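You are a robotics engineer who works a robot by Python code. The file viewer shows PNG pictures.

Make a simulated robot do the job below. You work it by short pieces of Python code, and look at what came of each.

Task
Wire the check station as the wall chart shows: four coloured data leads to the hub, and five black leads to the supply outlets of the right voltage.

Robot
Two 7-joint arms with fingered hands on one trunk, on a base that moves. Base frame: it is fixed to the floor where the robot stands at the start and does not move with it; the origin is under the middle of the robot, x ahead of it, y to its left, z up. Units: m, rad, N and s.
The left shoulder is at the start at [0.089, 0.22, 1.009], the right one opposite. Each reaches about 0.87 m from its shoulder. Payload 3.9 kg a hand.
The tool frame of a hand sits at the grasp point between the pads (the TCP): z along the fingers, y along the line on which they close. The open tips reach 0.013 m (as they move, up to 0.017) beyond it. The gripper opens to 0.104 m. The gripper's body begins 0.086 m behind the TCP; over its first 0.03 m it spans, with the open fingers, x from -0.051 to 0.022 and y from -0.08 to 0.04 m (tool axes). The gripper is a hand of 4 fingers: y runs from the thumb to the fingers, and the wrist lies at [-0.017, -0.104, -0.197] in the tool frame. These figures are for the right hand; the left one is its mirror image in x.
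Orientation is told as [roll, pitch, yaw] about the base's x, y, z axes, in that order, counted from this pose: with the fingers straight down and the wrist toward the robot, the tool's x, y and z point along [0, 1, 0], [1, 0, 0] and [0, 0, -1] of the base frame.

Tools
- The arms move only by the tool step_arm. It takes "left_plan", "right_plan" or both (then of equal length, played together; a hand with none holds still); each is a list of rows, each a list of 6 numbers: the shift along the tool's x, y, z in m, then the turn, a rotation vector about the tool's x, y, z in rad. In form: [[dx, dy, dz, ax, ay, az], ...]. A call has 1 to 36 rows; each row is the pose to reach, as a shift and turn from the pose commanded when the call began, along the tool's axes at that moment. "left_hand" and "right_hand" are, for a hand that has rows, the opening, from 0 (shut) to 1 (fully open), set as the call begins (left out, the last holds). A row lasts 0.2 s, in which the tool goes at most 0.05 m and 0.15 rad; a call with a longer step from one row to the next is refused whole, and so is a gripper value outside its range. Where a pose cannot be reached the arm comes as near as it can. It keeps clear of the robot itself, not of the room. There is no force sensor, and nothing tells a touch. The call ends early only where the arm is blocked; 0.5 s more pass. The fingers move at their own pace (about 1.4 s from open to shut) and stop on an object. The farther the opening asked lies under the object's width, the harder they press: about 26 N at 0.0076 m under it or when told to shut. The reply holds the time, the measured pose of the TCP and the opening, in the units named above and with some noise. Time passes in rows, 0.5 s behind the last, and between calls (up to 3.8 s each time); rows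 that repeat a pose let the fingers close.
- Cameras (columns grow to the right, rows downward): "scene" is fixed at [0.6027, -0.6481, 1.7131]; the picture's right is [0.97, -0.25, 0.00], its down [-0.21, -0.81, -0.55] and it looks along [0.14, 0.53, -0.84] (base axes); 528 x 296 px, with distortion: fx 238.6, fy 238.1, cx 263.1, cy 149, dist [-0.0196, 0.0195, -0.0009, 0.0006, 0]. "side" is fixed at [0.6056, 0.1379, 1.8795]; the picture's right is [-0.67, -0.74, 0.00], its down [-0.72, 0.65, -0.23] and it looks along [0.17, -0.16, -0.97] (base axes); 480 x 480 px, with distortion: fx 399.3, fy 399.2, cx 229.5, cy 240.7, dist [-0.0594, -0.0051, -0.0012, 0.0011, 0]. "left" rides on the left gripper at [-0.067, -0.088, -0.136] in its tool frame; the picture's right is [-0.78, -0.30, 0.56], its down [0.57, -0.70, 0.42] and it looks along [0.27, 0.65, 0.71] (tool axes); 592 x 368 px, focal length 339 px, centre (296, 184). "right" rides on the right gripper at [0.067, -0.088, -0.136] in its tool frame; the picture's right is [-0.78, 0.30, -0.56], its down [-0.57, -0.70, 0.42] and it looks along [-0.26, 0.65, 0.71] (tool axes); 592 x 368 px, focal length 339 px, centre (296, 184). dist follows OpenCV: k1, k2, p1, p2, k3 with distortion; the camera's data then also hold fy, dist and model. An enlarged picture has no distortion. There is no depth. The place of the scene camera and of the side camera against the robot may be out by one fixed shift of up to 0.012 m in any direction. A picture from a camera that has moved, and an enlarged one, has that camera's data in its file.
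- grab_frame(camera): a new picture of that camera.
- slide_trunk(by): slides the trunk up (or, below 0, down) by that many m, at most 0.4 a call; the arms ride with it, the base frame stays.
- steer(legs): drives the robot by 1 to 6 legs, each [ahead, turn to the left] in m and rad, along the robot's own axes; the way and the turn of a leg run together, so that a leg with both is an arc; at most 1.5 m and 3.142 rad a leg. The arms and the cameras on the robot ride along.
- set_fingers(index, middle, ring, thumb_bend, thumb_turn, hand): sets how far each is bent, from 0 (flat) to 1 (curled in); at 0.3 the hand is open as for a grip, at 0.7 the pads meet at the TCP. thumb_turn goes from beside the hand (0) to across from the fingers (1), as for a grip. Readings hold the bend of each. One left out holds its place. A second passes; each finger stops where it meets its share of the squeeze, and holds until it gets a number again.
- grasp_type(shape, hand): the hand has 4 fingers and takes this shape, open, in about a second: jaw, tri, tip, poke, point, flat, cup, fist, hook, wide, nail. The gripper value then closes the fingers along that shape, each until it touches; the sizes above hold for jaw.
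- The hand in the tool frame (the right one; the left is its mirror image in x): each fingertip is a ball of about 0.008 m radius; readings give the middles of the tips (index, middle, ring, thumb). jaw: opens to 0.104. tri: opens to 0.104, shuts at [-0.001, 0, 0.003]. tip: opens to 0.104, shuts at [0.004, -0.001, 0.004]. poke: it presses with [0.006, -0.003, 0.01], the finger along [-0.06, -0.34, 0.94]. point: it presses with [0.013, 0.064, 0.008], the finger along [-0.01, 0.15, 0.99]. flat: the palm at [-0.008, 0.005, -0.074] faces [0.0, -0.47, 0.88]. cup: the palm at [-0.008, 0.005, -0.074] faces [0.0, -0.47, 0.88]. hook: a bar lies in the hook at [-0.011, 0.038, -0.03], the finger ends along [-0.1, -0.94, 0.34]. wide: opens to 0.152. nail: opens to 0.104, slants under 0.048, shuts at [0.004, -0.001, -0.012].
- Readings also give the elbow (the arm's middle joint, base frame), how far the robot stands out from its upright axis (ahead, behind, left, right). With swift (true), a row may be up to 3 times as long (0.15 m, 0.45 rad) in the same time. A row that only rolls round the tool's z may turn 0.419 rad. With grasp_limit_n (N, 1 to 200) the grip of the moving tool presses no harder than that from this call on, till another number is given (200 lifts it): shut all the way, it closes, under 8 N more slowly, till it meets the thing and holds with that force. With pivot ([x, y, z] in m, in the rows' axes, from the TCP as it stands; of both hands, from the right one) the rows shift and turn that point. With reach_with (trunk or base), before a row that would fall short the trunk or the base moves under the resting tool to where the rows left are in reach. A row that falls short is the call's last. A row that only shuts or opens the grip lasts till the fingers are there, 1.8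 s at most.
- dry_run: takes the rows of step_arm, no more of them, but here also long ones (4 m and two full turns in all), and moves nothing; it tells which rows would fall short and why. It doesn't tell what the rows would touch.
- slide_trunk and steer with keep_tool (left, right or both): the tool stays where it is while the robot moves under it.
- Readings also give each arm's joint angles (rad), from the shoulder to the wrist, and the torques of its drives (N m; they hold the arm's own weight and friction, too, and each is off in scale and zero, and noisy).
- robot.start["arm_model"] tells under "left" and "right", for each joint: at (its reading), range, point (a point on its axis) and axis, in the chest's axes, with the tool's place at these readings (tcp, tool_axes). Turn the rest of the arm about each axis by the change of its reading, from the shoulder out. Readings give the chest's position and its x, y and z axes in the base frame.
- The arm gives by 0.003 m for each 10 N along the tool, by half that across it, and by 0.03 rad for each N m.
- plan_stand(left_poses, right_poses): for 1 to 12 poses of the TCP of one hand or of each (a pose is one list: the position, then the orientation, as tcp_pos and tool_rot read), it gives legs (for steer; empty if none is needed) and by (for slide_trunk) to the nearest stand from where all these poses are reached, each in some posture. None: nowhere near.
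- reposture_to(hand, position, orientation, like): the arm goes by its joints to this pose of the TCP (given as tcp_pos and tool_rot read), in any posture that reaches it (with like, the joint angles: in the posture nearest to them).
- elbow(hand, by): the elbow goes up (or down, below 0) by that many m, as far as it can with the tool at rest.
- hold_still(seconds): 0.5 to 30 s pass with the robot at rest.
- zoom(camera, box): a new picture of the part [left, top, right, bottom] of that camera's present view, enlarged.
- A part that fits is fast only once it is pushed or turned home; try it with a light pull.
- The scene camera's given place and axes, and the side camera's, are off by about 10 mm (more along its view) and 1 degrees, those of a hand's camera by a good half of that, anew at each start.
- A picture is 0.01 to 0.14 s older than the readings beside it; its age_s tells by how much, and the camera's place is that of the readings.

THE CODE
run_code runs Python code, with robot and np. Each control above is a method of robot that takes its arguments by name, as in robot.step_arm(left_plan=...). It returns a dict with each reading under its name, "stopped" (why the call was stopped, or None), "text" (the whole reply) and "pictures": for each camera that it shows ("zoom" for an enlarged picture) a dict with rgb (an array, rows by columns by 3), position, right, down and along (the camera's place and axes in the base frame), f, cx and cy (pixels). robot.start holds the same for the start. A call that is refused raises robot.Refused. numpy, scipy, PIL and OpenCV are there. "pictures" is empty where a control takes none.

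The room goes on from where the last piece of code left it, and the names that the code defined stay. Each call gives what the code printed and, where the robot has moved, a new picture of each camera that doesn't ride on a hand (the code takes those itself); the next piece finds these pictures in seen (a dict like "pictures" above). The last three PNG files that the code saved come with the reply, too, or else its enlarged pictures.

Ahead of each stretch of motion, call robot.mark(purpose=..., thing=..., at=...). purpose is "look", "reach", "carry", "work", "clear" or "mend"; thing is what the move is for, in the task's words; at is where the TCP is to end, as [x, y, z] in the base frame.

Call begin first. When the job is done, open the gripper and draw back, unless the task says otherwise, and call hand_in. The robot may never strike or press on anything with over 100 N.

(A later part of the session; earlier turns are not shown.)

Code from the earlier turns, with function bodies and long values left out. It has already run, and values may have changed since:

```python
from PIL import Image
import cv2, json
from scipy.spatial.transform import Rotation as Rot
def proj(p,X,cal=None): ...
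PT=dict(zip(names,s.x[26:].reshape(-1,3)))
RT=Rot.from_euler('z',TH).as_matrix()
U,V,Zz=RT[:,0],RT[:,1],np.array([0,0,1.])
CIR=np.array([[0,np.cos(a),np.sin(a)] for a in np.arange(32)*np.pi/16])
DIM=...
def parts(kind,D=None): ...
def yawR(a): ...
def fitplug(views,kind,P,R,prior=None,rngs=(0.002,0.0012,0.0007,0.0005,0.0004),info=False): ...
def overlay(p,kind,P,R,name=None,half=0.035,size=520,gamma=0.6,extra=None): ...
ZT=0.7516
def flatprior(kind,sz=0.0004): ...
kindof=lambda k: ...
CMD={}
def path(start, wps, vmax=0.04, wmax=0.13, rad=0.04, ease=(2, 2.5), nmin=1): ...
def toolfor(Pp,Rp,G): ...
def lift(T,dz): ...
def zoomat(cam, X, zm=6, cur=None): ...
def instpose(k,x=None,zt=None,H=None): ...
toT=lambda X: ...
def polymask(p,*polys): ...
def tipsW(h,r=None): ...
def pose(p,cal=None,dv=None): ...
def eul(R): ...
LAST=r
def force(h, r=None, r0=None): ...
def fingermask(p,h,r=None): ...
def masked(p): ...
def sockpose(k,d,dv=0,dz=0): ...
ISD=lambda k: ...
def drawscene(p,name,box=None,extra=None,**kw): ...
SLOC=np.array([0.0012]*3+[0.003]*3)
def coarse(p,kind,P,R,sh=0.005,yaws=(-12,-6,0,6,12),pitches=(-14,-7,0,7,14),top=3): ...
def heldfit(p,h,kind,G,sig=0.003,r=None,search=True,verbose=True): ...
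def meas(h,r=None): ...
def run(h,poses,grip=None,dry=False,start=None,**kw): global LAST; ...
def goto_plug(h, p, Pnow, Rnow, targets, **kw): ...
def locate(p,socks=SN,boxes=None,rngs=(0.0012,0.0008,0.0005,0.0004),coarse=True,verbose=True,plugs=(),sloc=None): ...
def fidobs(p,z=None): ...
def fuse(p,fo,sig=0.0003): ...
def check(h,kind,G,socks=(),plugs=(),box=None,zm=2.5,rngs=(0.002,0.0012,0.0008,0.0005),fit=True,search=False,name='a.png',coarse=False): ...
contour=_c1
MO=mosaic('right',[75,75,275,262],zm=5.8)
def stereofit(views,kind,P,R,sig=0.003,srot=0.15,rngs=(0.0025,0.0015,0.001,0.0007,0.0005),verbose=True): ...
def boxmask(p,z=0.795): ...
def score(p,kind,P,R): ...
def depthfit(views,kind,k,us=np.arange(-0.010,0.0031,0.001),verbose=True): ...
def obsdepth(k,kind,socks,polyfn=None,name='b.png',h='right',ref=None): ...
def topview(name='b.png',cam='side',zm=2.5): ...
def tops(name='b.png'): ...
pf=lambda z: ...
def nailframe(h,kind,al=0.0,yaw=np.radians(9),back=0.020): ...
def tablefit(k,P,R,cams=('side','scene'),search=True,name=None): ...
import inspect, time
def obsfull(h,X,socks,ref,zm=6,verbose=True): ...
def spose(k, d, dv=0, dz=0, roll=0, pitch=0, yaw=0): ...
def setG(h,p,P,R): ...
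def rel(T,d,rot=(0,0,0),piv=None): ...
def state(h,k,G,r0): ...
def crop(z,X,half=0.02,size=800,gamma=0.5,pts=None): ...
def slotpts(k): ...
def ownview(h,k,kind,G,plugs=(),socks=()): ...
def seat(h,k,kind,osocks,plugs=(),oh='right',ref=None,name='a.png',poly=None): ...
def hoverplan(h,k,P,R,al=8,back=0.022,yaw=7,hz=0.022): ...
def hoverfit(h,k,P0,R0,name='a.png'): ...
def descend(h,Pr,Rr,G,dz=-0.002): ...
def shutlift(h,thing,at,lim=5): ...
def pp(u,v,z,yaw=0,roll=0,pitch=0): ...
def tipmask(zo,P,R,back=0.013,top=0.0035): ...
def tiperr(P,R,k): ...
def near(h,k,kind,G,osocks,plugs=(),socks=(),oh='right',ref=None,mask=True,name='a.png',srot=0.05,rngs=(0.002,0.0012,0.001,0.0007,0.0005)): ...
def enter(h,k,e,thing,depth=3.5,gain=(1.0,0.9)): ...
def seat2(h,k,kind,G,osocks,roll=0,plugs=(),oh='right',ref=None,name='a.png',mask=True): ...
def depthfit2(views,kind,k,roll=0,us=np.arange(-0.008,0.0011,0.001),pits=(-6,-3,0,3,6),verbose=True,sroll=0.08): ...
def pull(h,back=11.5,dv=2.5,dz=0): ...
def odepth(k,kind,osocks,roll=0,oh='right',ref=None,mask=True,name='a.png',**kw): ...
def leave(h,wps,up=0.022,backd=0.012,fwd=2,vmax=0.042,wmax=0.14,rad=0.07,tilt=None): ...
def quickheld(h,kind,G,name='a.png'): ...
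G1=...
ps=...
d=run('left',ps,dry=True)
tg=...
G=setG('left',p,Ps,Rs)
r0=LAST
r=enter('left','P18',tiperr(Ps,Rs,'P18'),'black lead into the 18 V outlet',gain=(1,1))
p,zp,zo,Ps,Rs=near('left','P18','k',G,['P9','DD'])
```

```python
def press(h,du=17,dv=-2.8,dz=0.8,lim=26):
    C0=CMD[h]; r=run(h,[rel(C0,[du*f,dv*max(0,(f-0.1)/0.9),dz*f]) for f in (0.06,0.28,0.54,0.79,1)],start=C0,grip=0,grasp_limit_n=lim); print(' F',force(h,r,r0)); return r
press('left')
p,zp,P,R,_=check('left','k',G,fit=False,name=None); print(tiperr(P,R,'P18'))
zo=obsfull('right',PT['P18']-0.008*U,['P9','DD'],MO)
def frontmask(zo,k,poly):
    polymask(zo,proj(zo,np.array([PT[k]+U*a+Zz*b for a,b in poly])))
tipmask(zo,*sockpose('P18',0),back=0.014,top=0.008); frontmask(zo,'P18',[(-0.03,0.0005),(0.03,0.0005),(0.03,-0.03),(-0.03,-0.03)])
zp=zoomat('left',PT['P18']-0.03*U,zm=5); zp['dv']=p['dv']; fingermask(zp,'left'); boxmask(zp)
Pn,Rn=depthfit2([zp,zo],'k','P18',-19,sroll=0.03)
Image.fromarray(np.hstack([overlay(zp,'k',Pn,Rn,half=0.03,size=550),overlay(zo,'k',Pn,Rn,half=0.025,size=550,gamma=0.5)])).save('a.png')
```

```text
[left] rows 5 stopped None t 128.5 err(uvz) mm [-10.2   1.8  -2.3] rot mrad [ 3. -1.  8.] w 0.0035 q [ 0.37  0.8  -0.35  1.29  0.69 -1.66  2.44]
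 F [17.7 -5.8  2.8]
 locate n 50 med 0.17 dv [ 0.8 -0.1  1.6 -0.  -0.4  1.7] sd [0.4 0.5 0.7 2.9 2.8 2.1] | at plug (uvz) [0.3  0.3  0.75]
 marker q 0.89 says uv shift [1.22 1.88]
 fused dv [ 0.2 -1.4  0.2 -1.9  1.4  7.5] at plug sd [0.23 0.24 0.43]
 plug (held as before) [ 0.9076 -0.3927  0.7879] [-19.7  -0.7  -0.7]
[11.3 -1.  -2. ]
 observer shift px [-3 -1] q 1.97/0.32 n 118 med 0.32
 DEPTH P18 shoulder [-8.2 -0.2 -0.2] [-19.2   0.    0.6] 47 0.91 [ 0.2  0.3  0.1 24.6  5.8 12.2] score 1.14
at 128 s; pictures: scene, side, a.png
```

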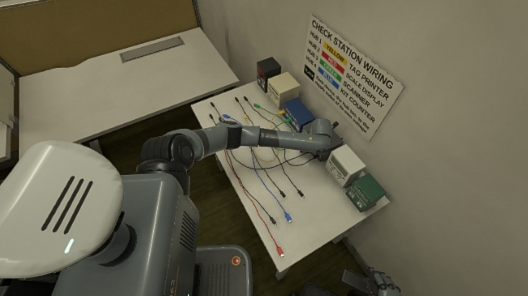

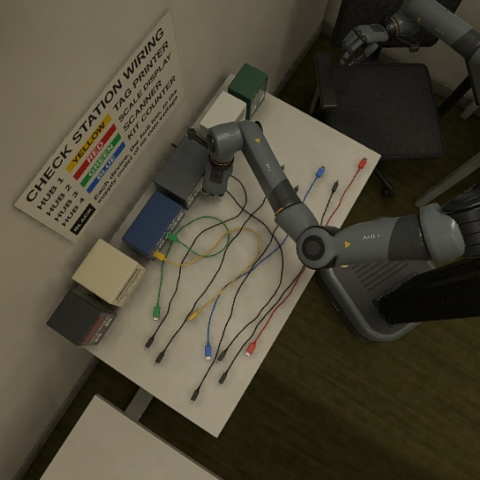

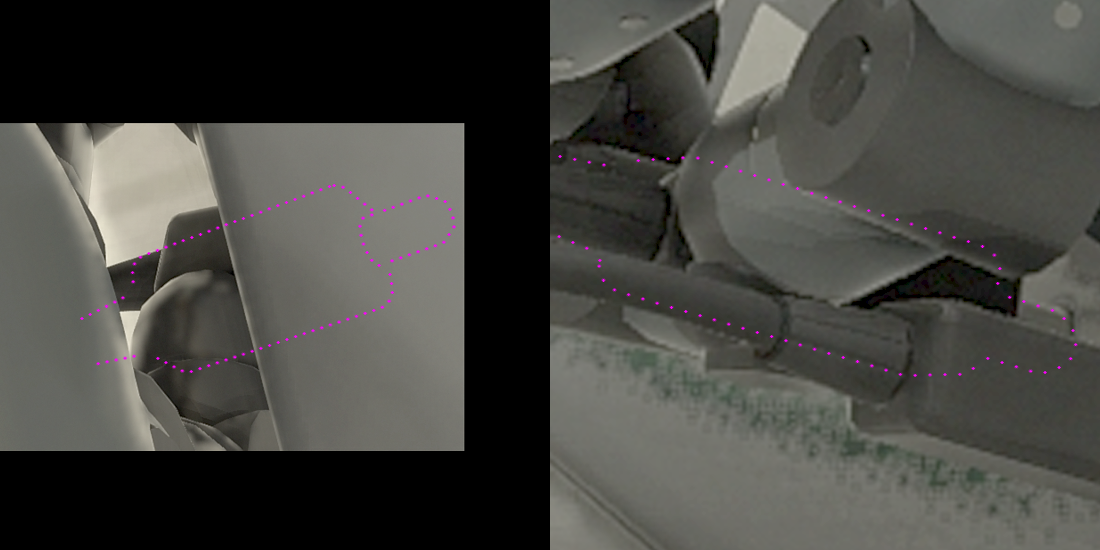

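```python
def widefit(views,kind,k,rolls,yaws,pits,us,dzs=(0,),top=5):
    res=[]
    for du in us:
      for ro in rolls:
        for ya in yaws:
          for pi in pits:
            Ri=RT@Rot.from_euler('xyz',[ro,pi,ya],degrees=True).as_matrix(); c=min(0.009,-du+ (0.009+du)/2); Pi=PT[k]+U*(du+c)-c*Ri[:,0]
            res.append((sum(score(p,kind,Pi,Ri) for p in views),Pi,Ri))
    res.sort(key=lambda a:-a[0]); best=None
    for _,Pi,Ri in res[:top]:
        pr=lambda P,R:np.r_[toT(P+0.007*R[:,0]-PT[k])[1:]/0.0005,Rot.from_matrix(R@Ri.T).as_rotvec()/0.1]
        Pn,Rn,inf=fitplug(views,kind,Pi,Ri,prior=pr,rngs=(0.0012,0.0008,0.0006,0.0005),info=True); s=sum(score(p,kind,Pn,Rn) for p in views)
        print('  cand',np.round(toT(Pn-PT[k])*1e3,1),eul(Rn),inf['n'],round(inf['inl'],2),'score %.2f'%s)
        if best is None or s>best[0]: best=(s,Pn,Rn,inf)
    return best[1],best[2]
p['dv']=np.array([0,-0.001,0.001,0.0005,0.0003,0.0005]); zp['dv']=p['dv']; fingermask(zp,'left'); boxmask(zp)
zo.pop('mask'); 
Pn,Rn=widefit([zp,zo],'k','P18',(-30,-20,-10),(-12,-9,-6,-3,0),(-6,-3,0,3),np.arange(-0.008,-0.001,0.001))
Image.fromarray(np.hstack([overlay(zp,'k',Pn,Rn,half=0.03,size=550),overlay(zo,'k',Pn,Rn,half=0.03,size=550,gamma=0.5,extra=slotpts('P18'))])).save('a.png')
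Image.fromarray(crop(zo,PT['P18']-0.015*U,0.032,1000,gamma=0.45)).save('b.png')
print(toT(tipsW('left')[[0,3]]))
```

```text
cand [-5.2  0.4 -0.8] [-22.4  -5.4  -6.9] 73 0.81 score 1.74
  cand [-7.8  0.8 -0.3] [-10.7   0.8  -4.8] 55 0.95 score 1.80
  cand [-5.6  0.4 -0.9] [-24.6  -5.6  -6.9] 72 0.89 score 1.59
  cand [-3.9  1.7 -0.7] [-29.3  -3.  -13.5] 67 0.93 score 1.60
  cand [-6.2  0.3 -1.6] [-34.3  -4.8  -7.2] 79 0.89 score 2.02
[[ 0.8871 -0.381   0.7857]
 [ 0.8785 -0.3972  0.7969]]
at 128 s; pictures: a.png, b.png
```

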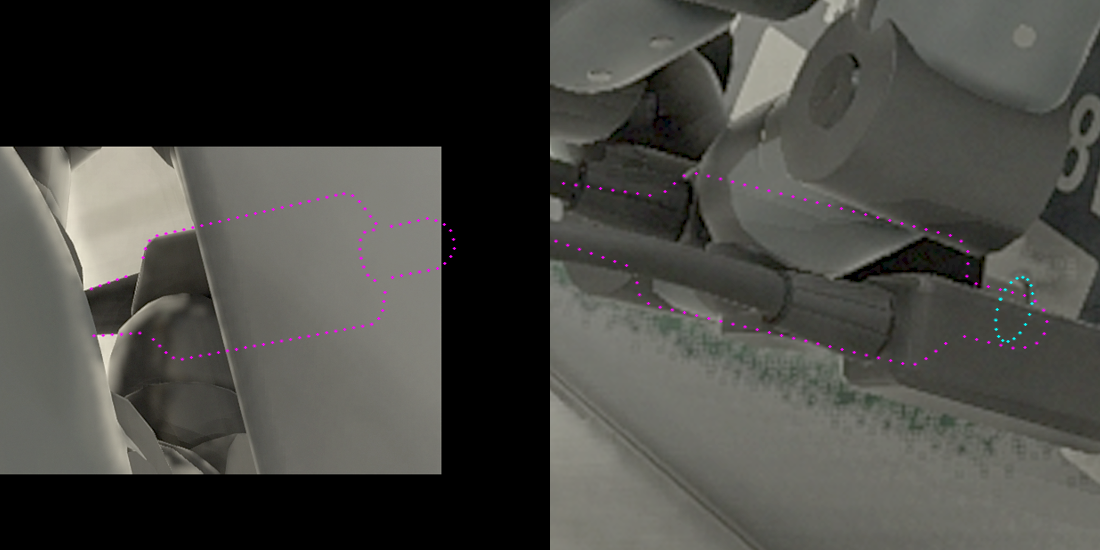

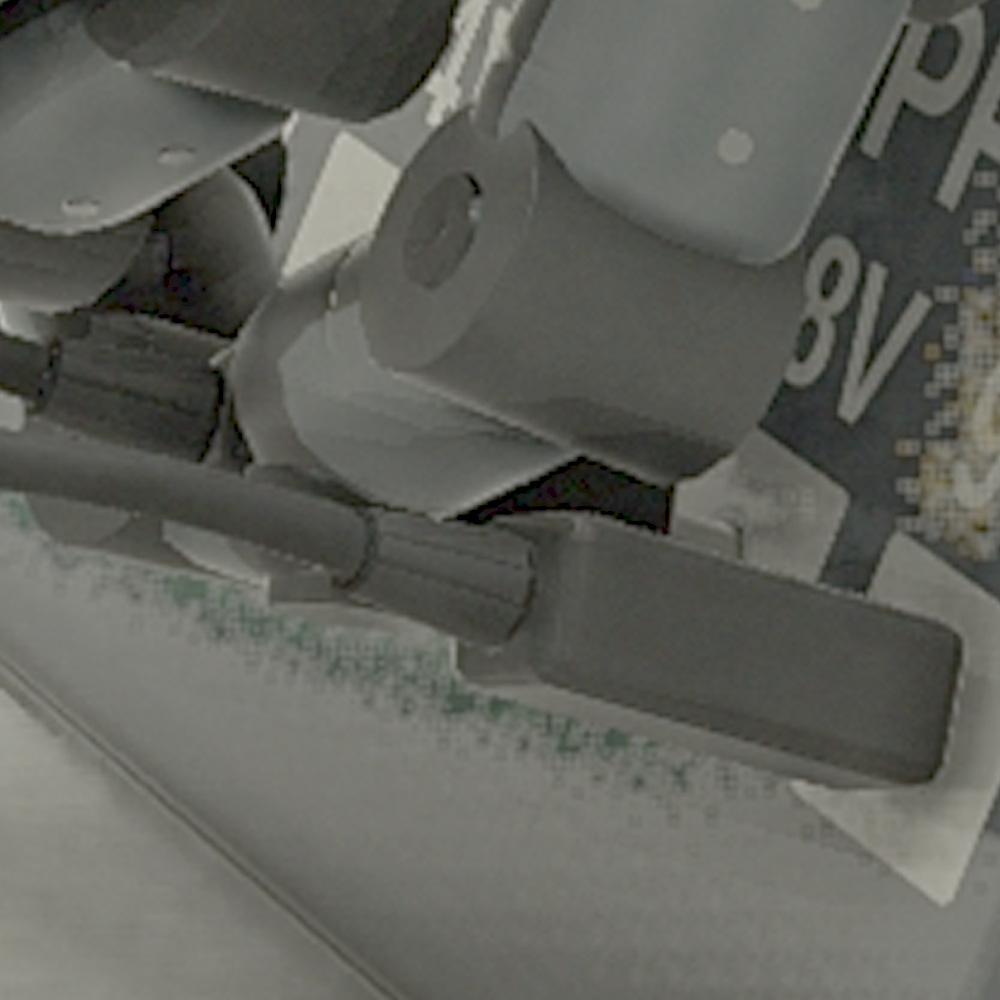

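```python
def pinch(h,C=None):
    C=C or CMD[h]; t=np.array(LAST[h+'_fingertips']); return C[0]+C[1]@((t[0]+t[3])/2)
C0=CMD['left']; piv=pinch('left')-0.009*U
r=run('left',[rel(C0,[-1,-1.5,0.3],(0,0,2.5),piv),rel(C0,[-1,-3,0.6],(0,0,5),piv),rel(C0,[0.5,-3.5,0.8],(0,0,7),piv)],start=C0); print(force('left',r,r0),toT(tipsW('left')[[0,3]]))
def look(h,k,osocks,dv0=None,oh='right',ref=None,name='a.png'):
    zp=zoomat(h,PT[k]-0.025*U,zm=4); 
    if dv0 is not None: zp['dv']=dv0
    zo=obsfull(oh,PT[k]-0.008*U,osocks,ref or MO,verbose=False)
    Image.fromarray(np.hstack([crop(zp,PT[k]-0.025*U,0.03,550),crop(zo,PT[k]-0.015*U,0.03,550,gamma=0.45)])).save(name); fingermask(zp,h); boxmask(zp); return zp,zo
DV0=np.array([0,-0.001,0.001,0.0005,0.0003,0.0005])
zp,zo=look('left','P18',['P9','DD'],DV0)
```

```text
[left] rows 3 stopped None t 129.6 err(uvz) mm [-7.2  2.4 -1.4] rot mrad [-0.  1. 12.] w 0.0035 q [ 0.39  0.77 -0.32  1.26  0.69 -1.7   2.54]
[12.  -6.   3.4] [[ 0.8894 -0.3813  0.787 ]
 [ 0.883  -0.3994  0.7985]]
at 130 s; pictures: scene, side, a.png
```

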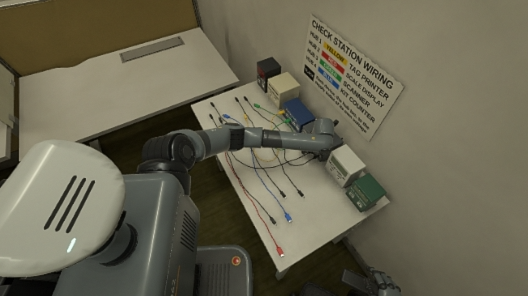

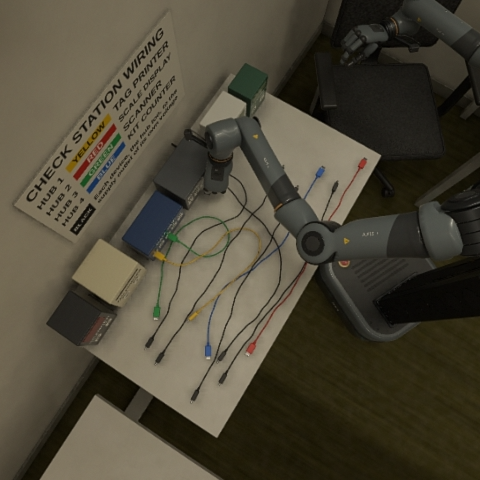

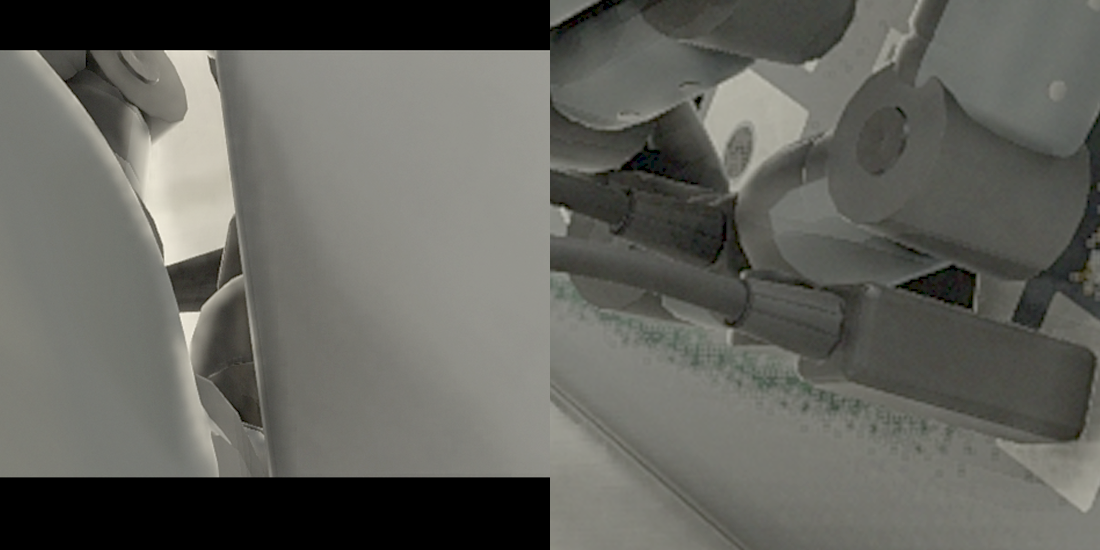

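```python
tipmask(zo,*sockpose('P18',0),back=0.014,top=0.008)
Pn,Rn=widefit([zp,zo],'k','P18',(-35,-28,-20),(-9,-6,-3,0,3),(-3,0,3,6),np.arange(-0.005,0.0011,0.001))
Image.fromarray(np.hstack([overlay(zp,'k',Pn,Rn,half=0.03,size=550),overlay(zo,'k',Pn,Rn,half=0.03,size=550,gamma=0.5,extra=slotpts('P18'))])).save('a.png')
ref=[contour(zo,'k',*spose('P18',d,roll=-25))[0][:,4:6] for d in (0,)]
Image.fromarray(crop(zo,PT['P18']-0.006*U,0.018,900,gamma=0.45,pts=np.vstack(ref+[proj(zo,slotpts('P18'))]))).save('b.png')
```

```text
cand [-0.5  0.1  0.5] [-32.1   2.6  -0.2] 27 1.0 score 0.73
  cand [-0.5  0.2  0.5] [-36.6   3.5  -0. ] 28 1.0 score 0.64
  cand [-0.5  0.2  0.5] [-37.1   3.7   0. ] 28 1.0 score 0.63
  cand [-0.2  0.1 -0.3] [-22.4  -1.1  -1.2] 34 0.94 score 0.82
  cand [-0.6  0.1 -0.1] [-13.6   0.7  -0.7] 42 0.95 score 0.92
at 130 s; pictures: a.png, b.png
```

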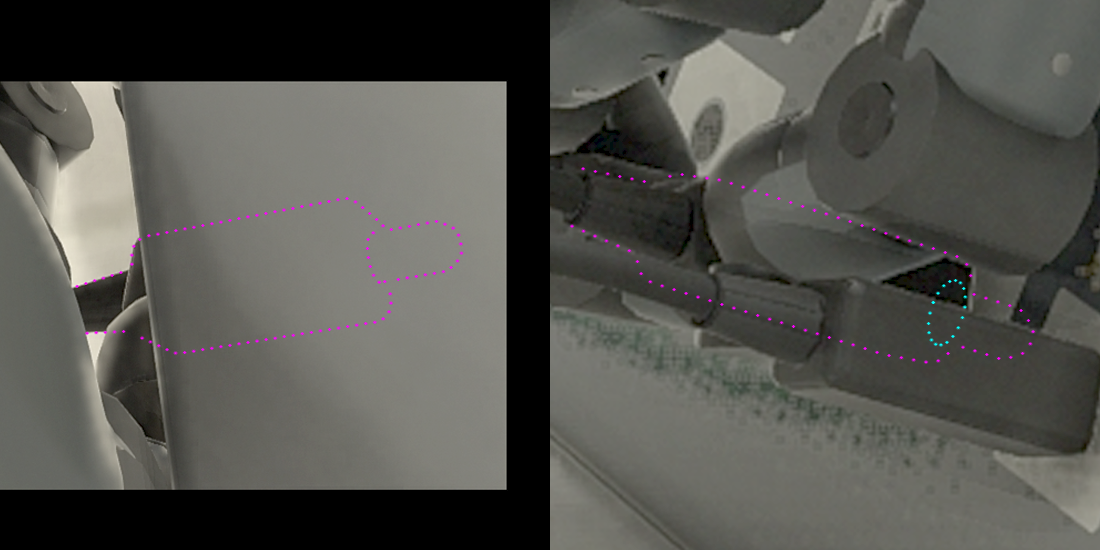

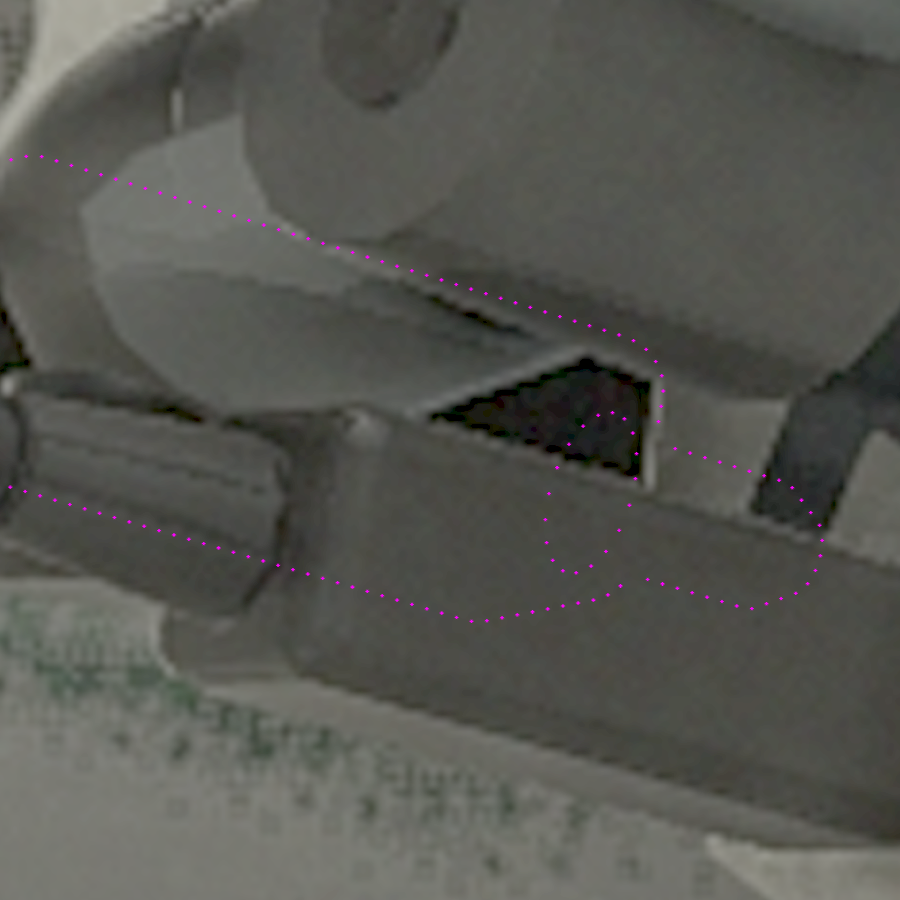

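```python
C0=CMD['left']
r=run('left',[rel(C0,[2,-0.3,0]),rel(C0,[3,-0.5,0]),rel(C0,[-1,0.6,0]),rel(C0,[-7,2.6,-0.5]),rel(C0,[-11,3.6,-1])],start=C0); print(force('left',r,r0),toT(tipsW('left')[[0,3]]))
zp,zo=look('left','P18',['P9','DD'],DV0)
ref=[contour(zo,'k',*spose('P18',d,roll=-25))[0][:,4:6] for d in (0,)]
Image.fromarray(crop(zo,PT['P18']-0.006*U,0.018,700,gamma=0.45,pts=np.vstack(ref+[proj(zo,slotpts('P18'))]))).save('b.png')
tops('c.png')
```

```text
[left] rows 5 stopped None t 131.1 err(uvz) mm [ 2.5 -1.6 -0.2] rot mrad [-3. -5.  4.] w 0.0038 q [ 0.36  0.78 -0.3   1.3   0.68 -1.7   2.54]
[-7.7 -2.   3.5] [[ 0.8887 -0.3824  0.7868]
 [ 0.8829 -0.401   0.7978]]
at 131 s; pictures: scene, side, a.png, b.png, c.png
```

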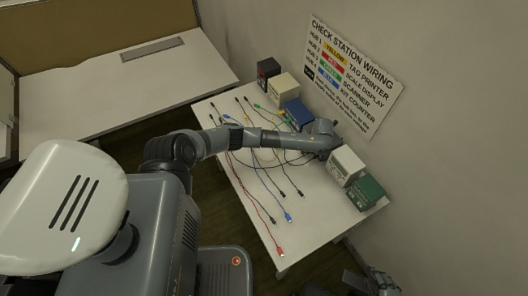

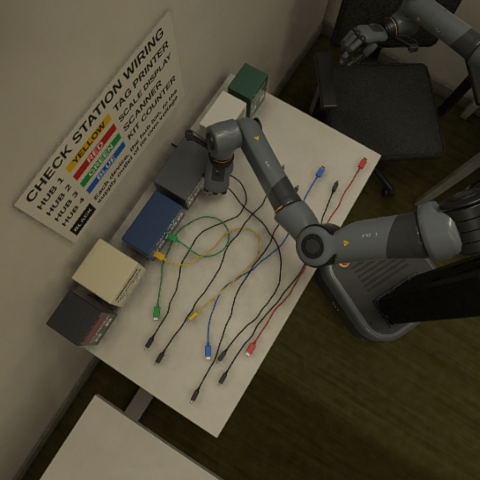

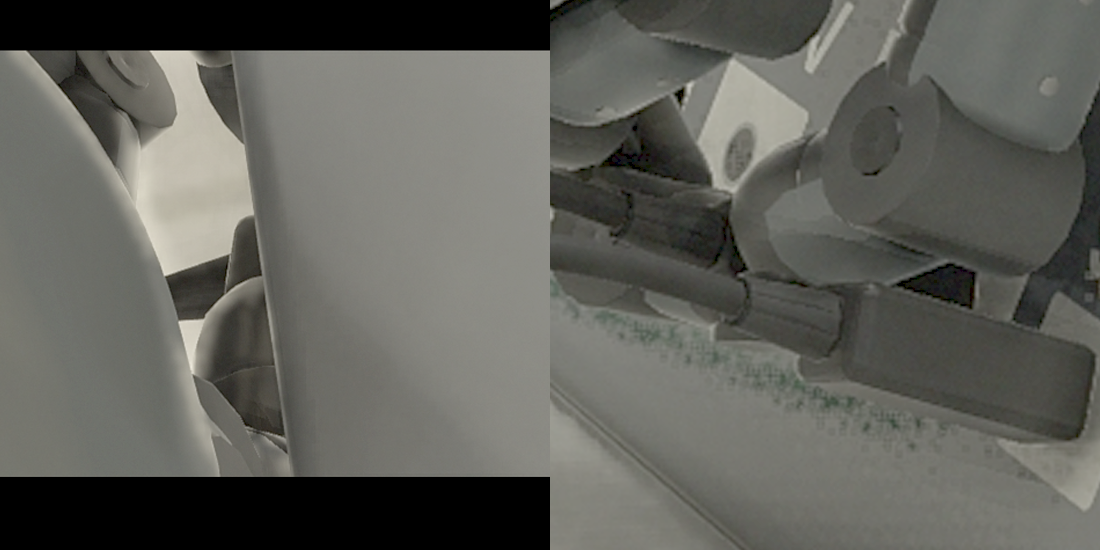

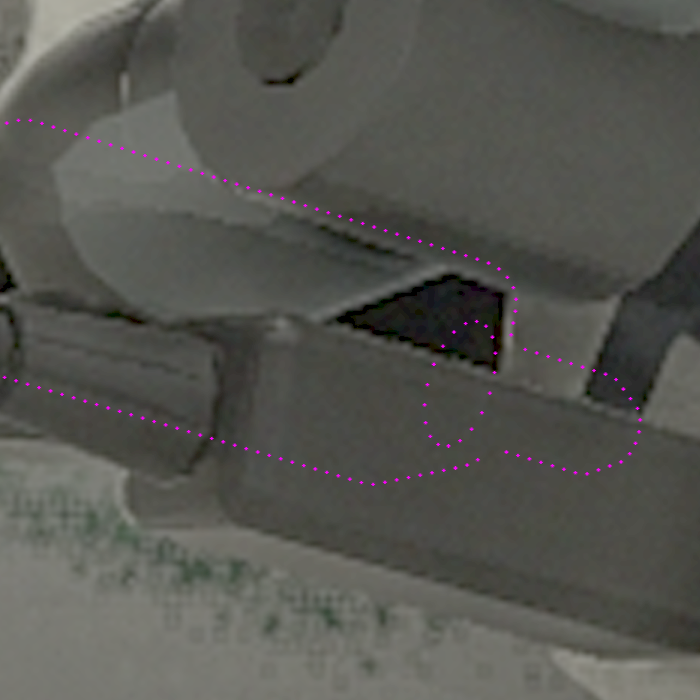

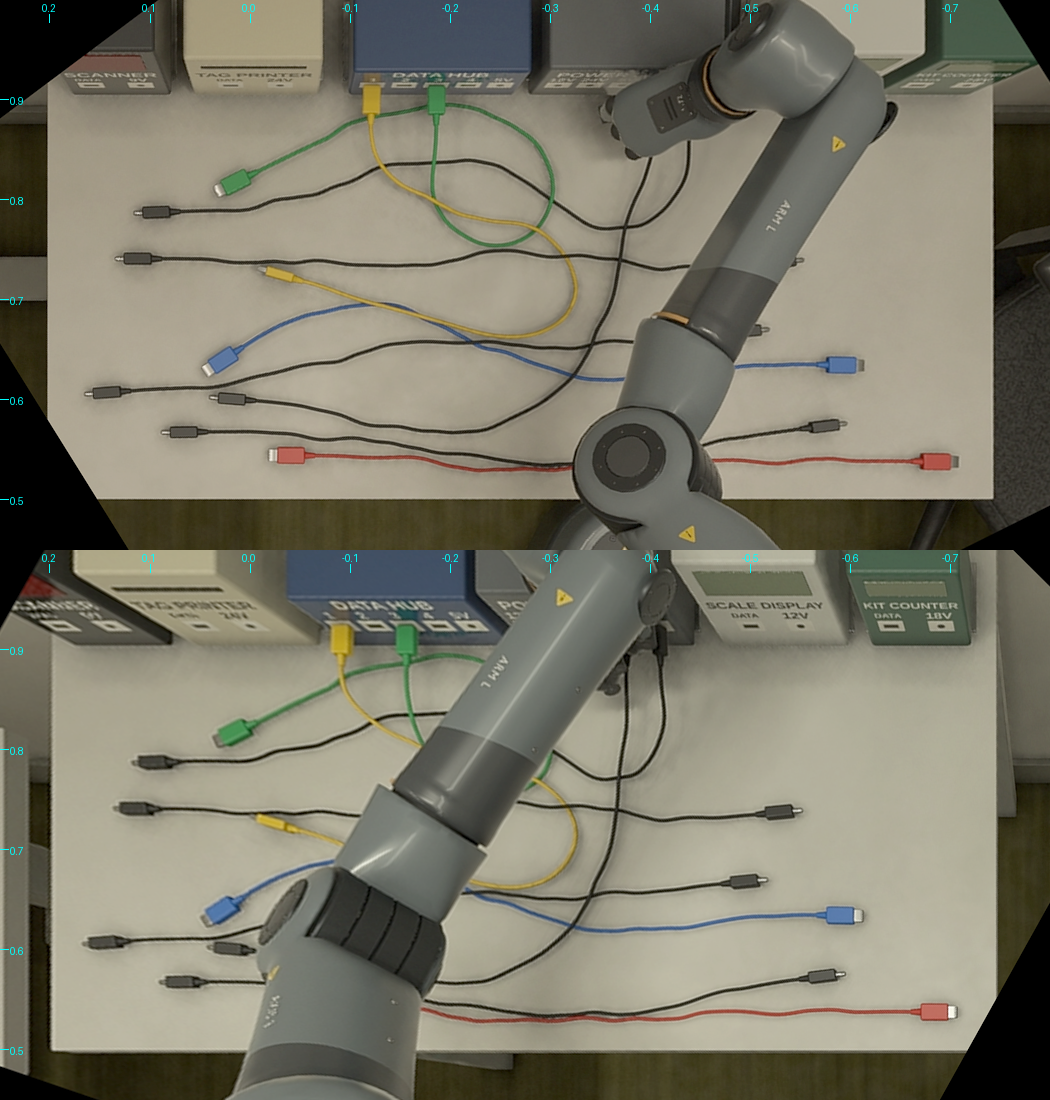

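```python
PK,RK=tablefit('K2R',*instpose('K2R'),cams=('scene',),name='b.png')
G,Tg,Th=hoverplan('left','K2R',PK,RK,yaw=13)
W1=toolfor(*pp(0.815,-0.44,0.85,-15,-12),G)
ps=leave('left',[W1,lift(Th,0.025),Th],up=0.026)
d=run('left',ps,dry=True,start=CMD['left']); print(len(ps),d['text'][:100])
if d['text'].startswith('every'):
    robot.mark(purpose='reach',thing='black lead for the hub (5 V)',at=[float(x) for x in Tg[0]])
    r=run('left',ps,grip=0.22,start=CMD['left'])
    def hoverfit(h,k,P0,R0,name='a.png',sz=0.0004):
        kind=kindof(k); zp=zoomat(h,P0-0.01*R0[:,0],zm=5); fingermask(zp,h)
        s,P,R=coarse(zp,kind,P0,R0,yaws=(-6,-3,0,3,6),pitches=(0,))[0]
        P,R,inf=fitplug([zp],kind,P,R,flatprior(kind,sz),rngs=(0.0015,0.001,0.0006,0.0004),info=True)
        o=pose(zp)[0]; P=o+(P-o)*(ZT+DIM[kind][2]/2-o[2])/(P[2]-o[2])
        print(' as read',toT(P),eul(R),'diff',np.round(toT(P-P0)*1e3,1),inf['n'],'/',inf['tot'],'inl %.2f'%inf['inl'])
        if name: overlay(zp,kind,P,R,name,half=0.03,size=600)
        return P,yawR(np.arctan2(R[1,0],R[0,0]))
    Pr,Rr=hoverfit('left','K2R',PK,RK)
    zo,Pn,Rn=odepth('P18','k',['P12','P24','P5','DD'],-22,mask=False,name='b.png')
```

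```text
K2R on table [ 0.7394 -0.5438  0.7556] [  0.   -0.  -84.3] 61 / 72 inl 1.00
18 every row is in reach
left fingertips at the last pose, as now bent (base frame): [[0.86, -0.308, 0.
[left] rows 18 stopped None t 135.1 err(uvz) mm [ 2.2 -2.4 -2.4] rot mrad [ 4. -8.  2.] w 0.0230 q [ 0.06  1.08 -0.85  2.02  0.06 -1.22  1.94]
 as read [ 0.7397 -0.5437  0.7556] [  0.6  -0.2 -84.7] diff [0.3 0.  0. ] 162 / 209 inl 0.99
 observer shift px [3 6] q 2.44/0.51 n 241 med 0.23
 DEPTH P18 shoulder [-6.3 -0.   0.2] [-29.7  -1.5   1.1] 57 0.96 [ 0.3  0.5  0.1 31.2 10.5 25.2] score 2.25
at 135 s; pictures: scene, side, a.png, b.png
```

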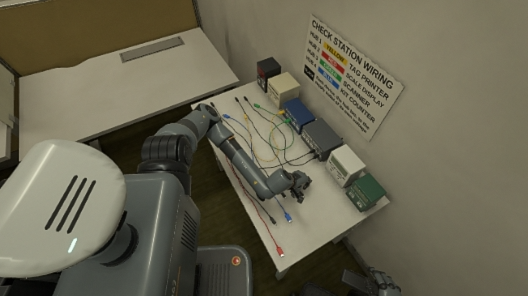

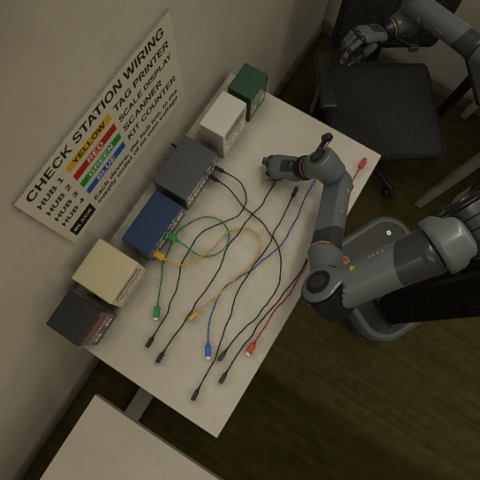

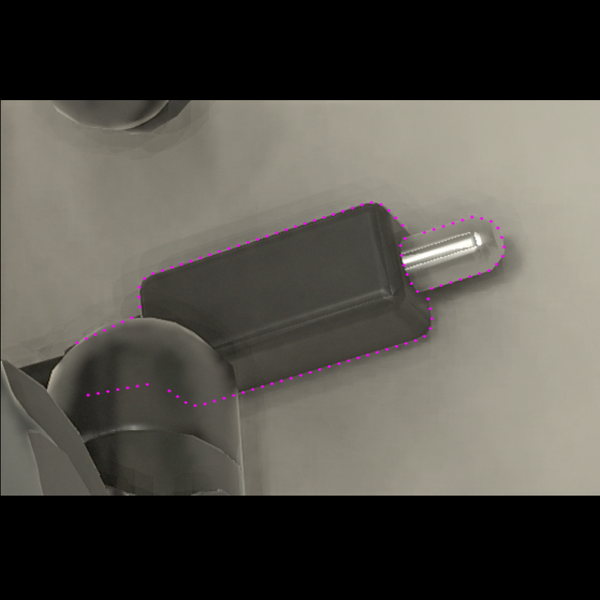

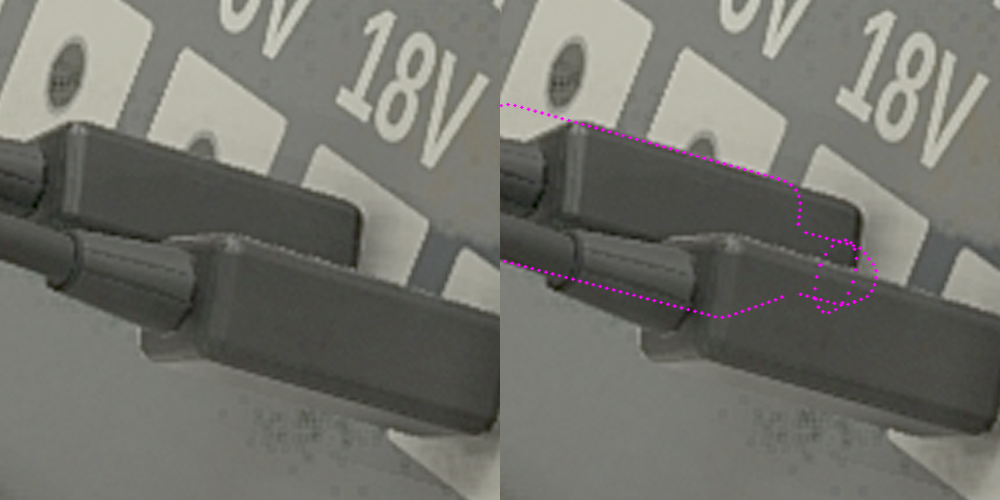

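```python
SEAT={'P9':spose('P9',0.0004,roll=-19.4),'H1':spose('H1',0.0001,pitch=1.2),'H3':spose('H3',0.0007,pitch=1.4)}
def skind(k): return 'd' if ISD(k) else 'k'
def plugmask(z,ks,grow=0.0006):
    H,W=z['rgb'].shape[:2]; m=np.zeros((H,W),np.uint8)
    for k in ks:
        P,R=SEAT[k]; sc=z['f']/np.linalg.norm(P-pose(z)[0]); mk=np.zeros((H,W),np.uint8); pr_=parts(skind(k))
        cord=np.vstack([CIR*0.0025+[-0.038,0,0],CIR*0.004+[-0.07,0,0]])
        for X in (pr_[0],pr_[2],cord):
            q=proj(z,P+X@R.T); cv2.fillConvexPoly(mk,cv2.convexHull(np.round(q*8).astype(np.int32)),1,shift=3)
        n=int(np.ceil(grow*sc)); m|=cv2.dilate(mk,np.ones((2*n+1,2*n+1),np.uint8))
    z['mask']=z.get('mask',False)|(m>0)
plugmask(zo,['P9']); Pn,Rn=depthfit2([zo],'k','P18',-28,us=np.arange(-0.003,0.0011,0.001)); SEAT['P18']=(Pn,Rn)
overlay(masked(zo),'k',Pn,Rn,'b.png',half=0.03,size=600,gamma=0.5)
Tg=descend('left',Pr,Rr,G,dz=-0.003)
tz=tipsW('left')[[0,3],2]
if tz.max()<0.7608:
    shutlift('left','black lead for the hub (5 V)',toolfor(*sockpose('P5',0),G)[0])
    G1=quickheld('left','k',G)
```

```text
DEPTH P18 shoulder [-0.4 -0.   0.1] [-30.8  -0.4   0.6] 65 1.0 [ 0.3  0.5  0.2 46.5 11.2 27.8] score 1.93
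[left] rows 4 stopped None t 136.3 err(uvz) mm [-0.3 -0.4  2.2] rot mrad [-6. -3. -0.] w 0.0234 q [ 0.05  1.06 -0.87  1.96  0.03 -1.17  1.95]
 F [-2.2  1.2 -1. ] tips [[ 0.7578 -0.5211  0.7591]
 [ 0.7183 -0.5242  0.7591]]
[left] rows 1 stopped None t 137.2 err(uvz) mm [-0.7  0.1  2. ] rot mrad [-5. -2.  0.] w 0.0100 q [ 0.05  1.06 -0.87  1.97  0.03 -1.17  1.95]
[left] rows 5 stopped None t 138.6 err(uvz) mm [-2.7  0.4  1.4] rot mrad [-4. -2.  2.] w 0.0073 q [ 0.05  1.13 -0.83  2.08  0.09 -1.23  1.94]
 plug true [ 0.7332 -0.543   0.7878] [ -0.8   0.  -90.6] n 142 / 203 inl 0.99 sd [ 0.2  0.3  0.6 23.7 12.   7.1] | shift in hand [-0.7 -3.8 -0.3] [-0.9  0.3 -6. ] | read->true [ 0.  0. -0.]
[-0.0228 -0.0098 -0.0051]
at 139 s; pictures: scene, side, b.png, a.png
```

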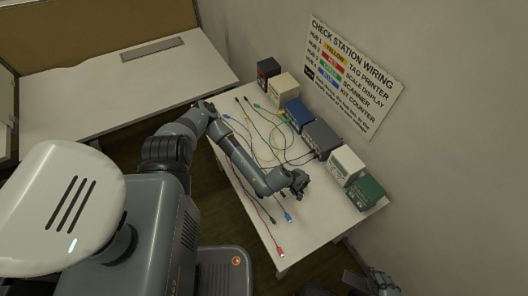

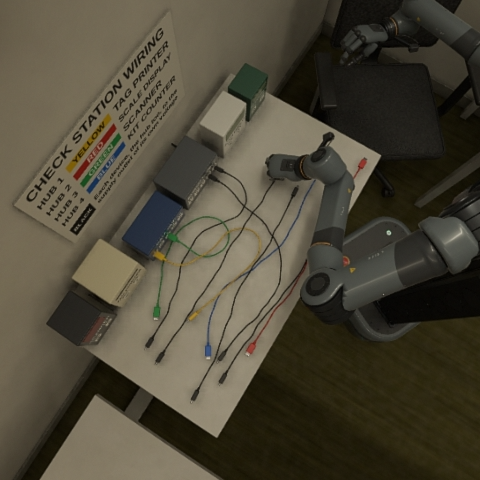

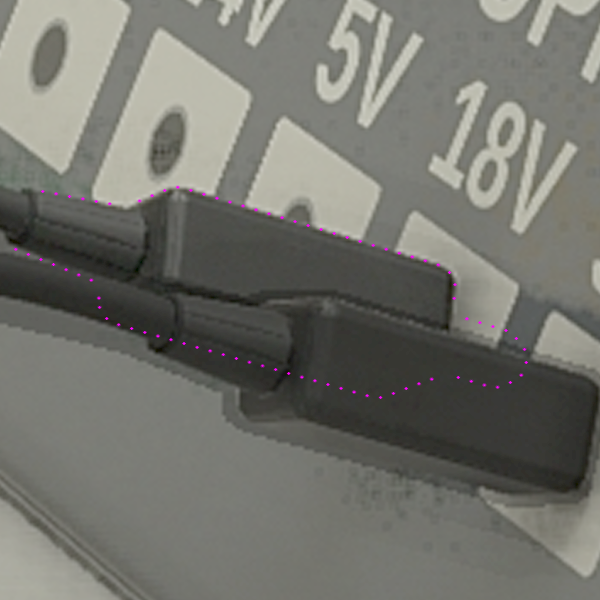

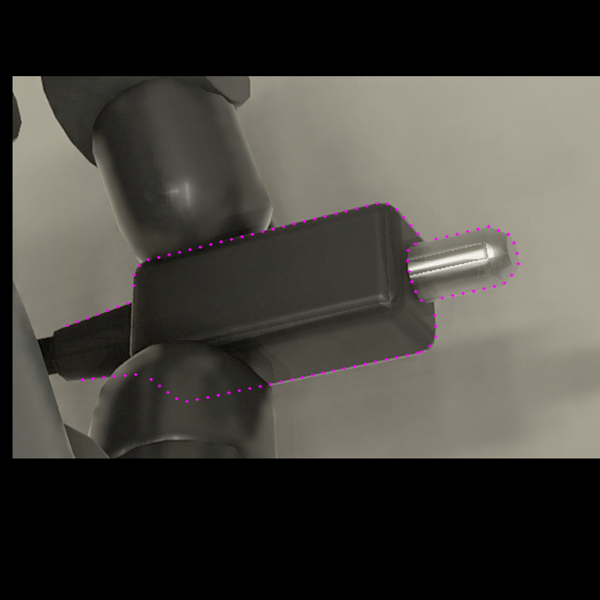

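```python
G=G1
ps=path(meas('left'),[toolfor(*pp(0.735,-0.47,0.82,-60,-6),G),toolfor(*pp(0.78,-0.372,0.82,-12,-17),G),toolfor(*spose('P5',0.068,roll=-20),G)],vmax=0.032,rad=0.06)
d=run('left',ps,dry=True); print(len(ps),d['text'][:100])
def far(h,k,kind,G,socks,osocks,oh='right',ref=None,mask=True,occl=()):
    p,zp,P,R,G1=check(h,kind,G,socks=socks,search=True,coarse=True,name=None)
    zo=obsfull(oh,(P+PT[k])/2,osocks,ref or MO)
    if mask: tipmask(zo,P,R)
    plugmask(zo,occl)
    Ps,Rs=stereofit([zp,zo],kind,P,R,srot=0.1,rngs=(0.002,0.0012,0.001,0.0007,0.0005)); print(' TIP',tiperr(Ps,Rs,k),'own only',tiperr(P,R,k))
    Image.fromarray(np.hstack([overlay(zp,kind,Ps,Rs,half=0.028,size=550),overlay(zo,kind,Ps,Rs,half=0.035,size=550,gamma=0.5)])).save('a.png')
    return p,zp,zo,Ps,Rs
if d['text'].startswith('every'):
    r=run('left',ps,grip=0,grasp_limit_n=16)
    p,zp,zo,Ps,Rs=far('left','P5','k',G,['P12','P24','P5'],['P12','P24','P5','DD'],occl=['P18','P9']); tops('b.png')
```

```text
16 every row is in reach
left fingertips at the last pose, as now bent (base frame): [[0.88, -0.118, 0.
[left] rows 16 stopped None t 142.3 err(uvz) mm [-0.3  3.6 -1. ] rot mrad [ 4.  2. -7.] w 0.0062 q [ 0.09  0.92 -0.28  1.63  0.74 -1.72  2.63]
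 locate n 164 med 0.58 dv [1.4 0.6 1.9 1.2 1.3 3.8] sd [0.5 0.4 0.6 2.5 2.3 1.8] | at plug (uvz) [0.1  0.17 0.65]
 marker q 0.88 says uv shift [ 0.49 -0.38]
 fused dv [ 1.6  0.7  1.6  1.5 -0.6  4.1] at plug sd [0.09 0.14 0.57]
 plug true [ 0.8378 -0.3566  0.7868] [-17.9   0.4   1.9] n 146 / 204 inl 0.98 sd [ 0.3  0.1  0.7 26.  13.9  8. ] | shift in hand [0.3 1.  0.4] [ 1.8 -0.6  2.5] | read->true [ 0.5 -0.3 -2.2]
 observer shift px [3 6] q 2.87/0.56 n 168 med 0.25
 stereo [ 0.8377 -0.3565  0.7863] [-18.8   1.    2.1] tip [ 0.8466 -0.3562  0.7861] n 164 inl 0.94 sd [ 0.1  0.   0.1 18.9  7.5  4.9]
 TIP [-58.6   4.6  -3.8] own only [-58.4   4.5  -3.2]
at 142 s; pictures: scene, side, a.png, b.png
```

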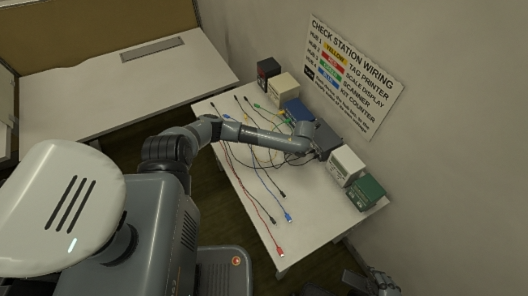

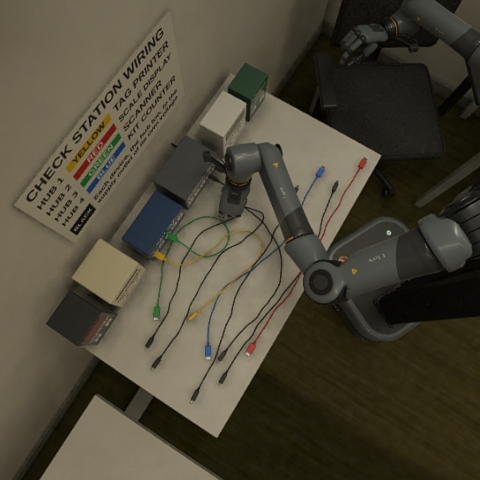

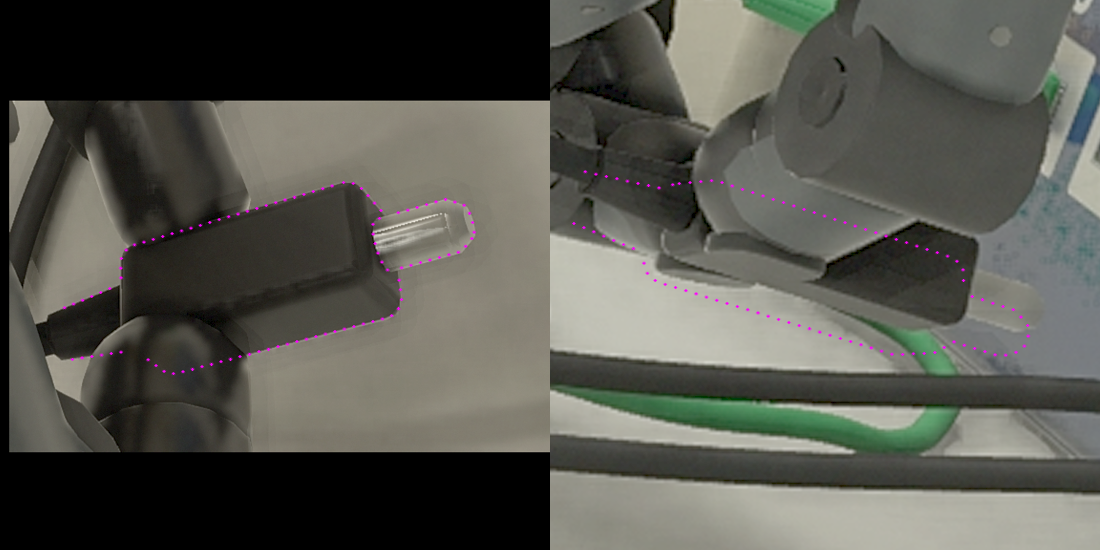

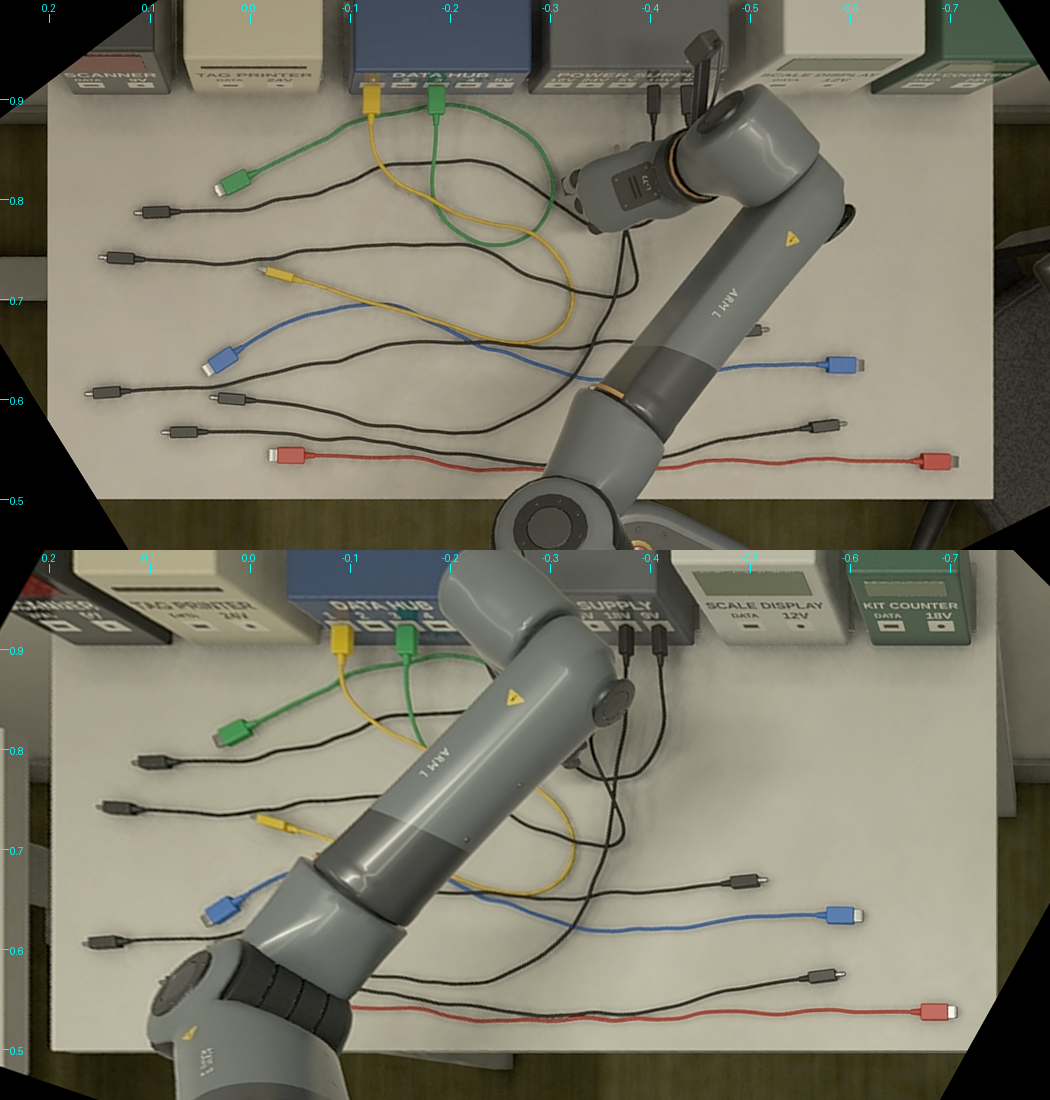

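```python
print(SLOC)
DVM={'left':np.array([0,-0.0009,0.0005,-0.0003,0.0007,-0.0008]),'right':np.zeros(6)}
src=inspect.getsource(locate).replace("dv=p.get('dv',np.zeros(6)).copy()","m0=DVM.get(p['cam'],np.zeros(6)); dv=p.get('dv',m0).copy()").replace("x/SL]","(x-m0)/SL]")
import linecache
def define(src,name):
    fn='<def %s %f>'%(name,time.time()); linecache.cache[fn]=(len(src),None,src.splitlines(True),fn); exec(compile(src,fn,'exec'),globals())
define(src,'locate')
p.pop('dv'); locate(p,socks=['P12','P24','P5'],coarse=False,rngs=(0.001,0.0007,0.0005)); fuse(p,fidobs(p)); drawscene(p,'b.png')
zp['dv']=p['dv']; P,R,G1=heldfit(zp,'left','k',G)
zo.pop('mask'); tipmask(zo,P,R)
Ps,Rs=stereofit([zp,zo],'k',P,R,srot=0.1,rngs=(0.002,0.0012,0.001,0.0007,0.0005)); print(' TIP',tiperr(Ps,Rs,'P5'),'own only',tiperr(P,R,'P5'))
Image.fromarray(np.hstack([overlay(zp,'k',Ps,Rs,half=0.028,size=550),overlay(zo,'k',Ps,Rs,half=0.035,size=550,gamma=0.5)])).save('a.png')
```

```text
[0.0012 0.0012 0.0012 0.003  0.003  0.003 ]
 locate n 96 med 1.09 dv [-0.  -1.   0.4 -0.2 -0.7 -0.1] sd [0.6 0.5 0.8 2.5 2.4 1.8] | at plug (uvz) [0.12 0.35 0.92]
 marker q 0.87 says uv shift [ 0.57 -0.62]
 fused dv [ 0.1 -0.9 -0.3  0.1 -2.9  0.2] at plug sd [0.09 0.23 0.67]
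 plug true [ 0.8372 -0.3555  0.7895] [-17.9   0.5   2.2] n 146 / 204 inl 0.98 sd [ 0.3  0.1  0.7 26.  13.9  8. ] | shift in hand [0.3 1.  0.4] [ 1.8 -0.6  2.5] | read->true [-0.   0.9  0.5]
 stereo [ 0.8371 -0.3554  0.7891] [-19.1   0.8   2.3] tip [ 0.8461 -0.3551  0.789 ] n 174 inl 0.94 sd [ 0.1  0.   0.1 18.1  6.8  4.6]
 TIP [-59.2   5.8  -1. ] own only [-59.    5.7  -0.5]
at 142 s; pictures: b.png, a.png
```

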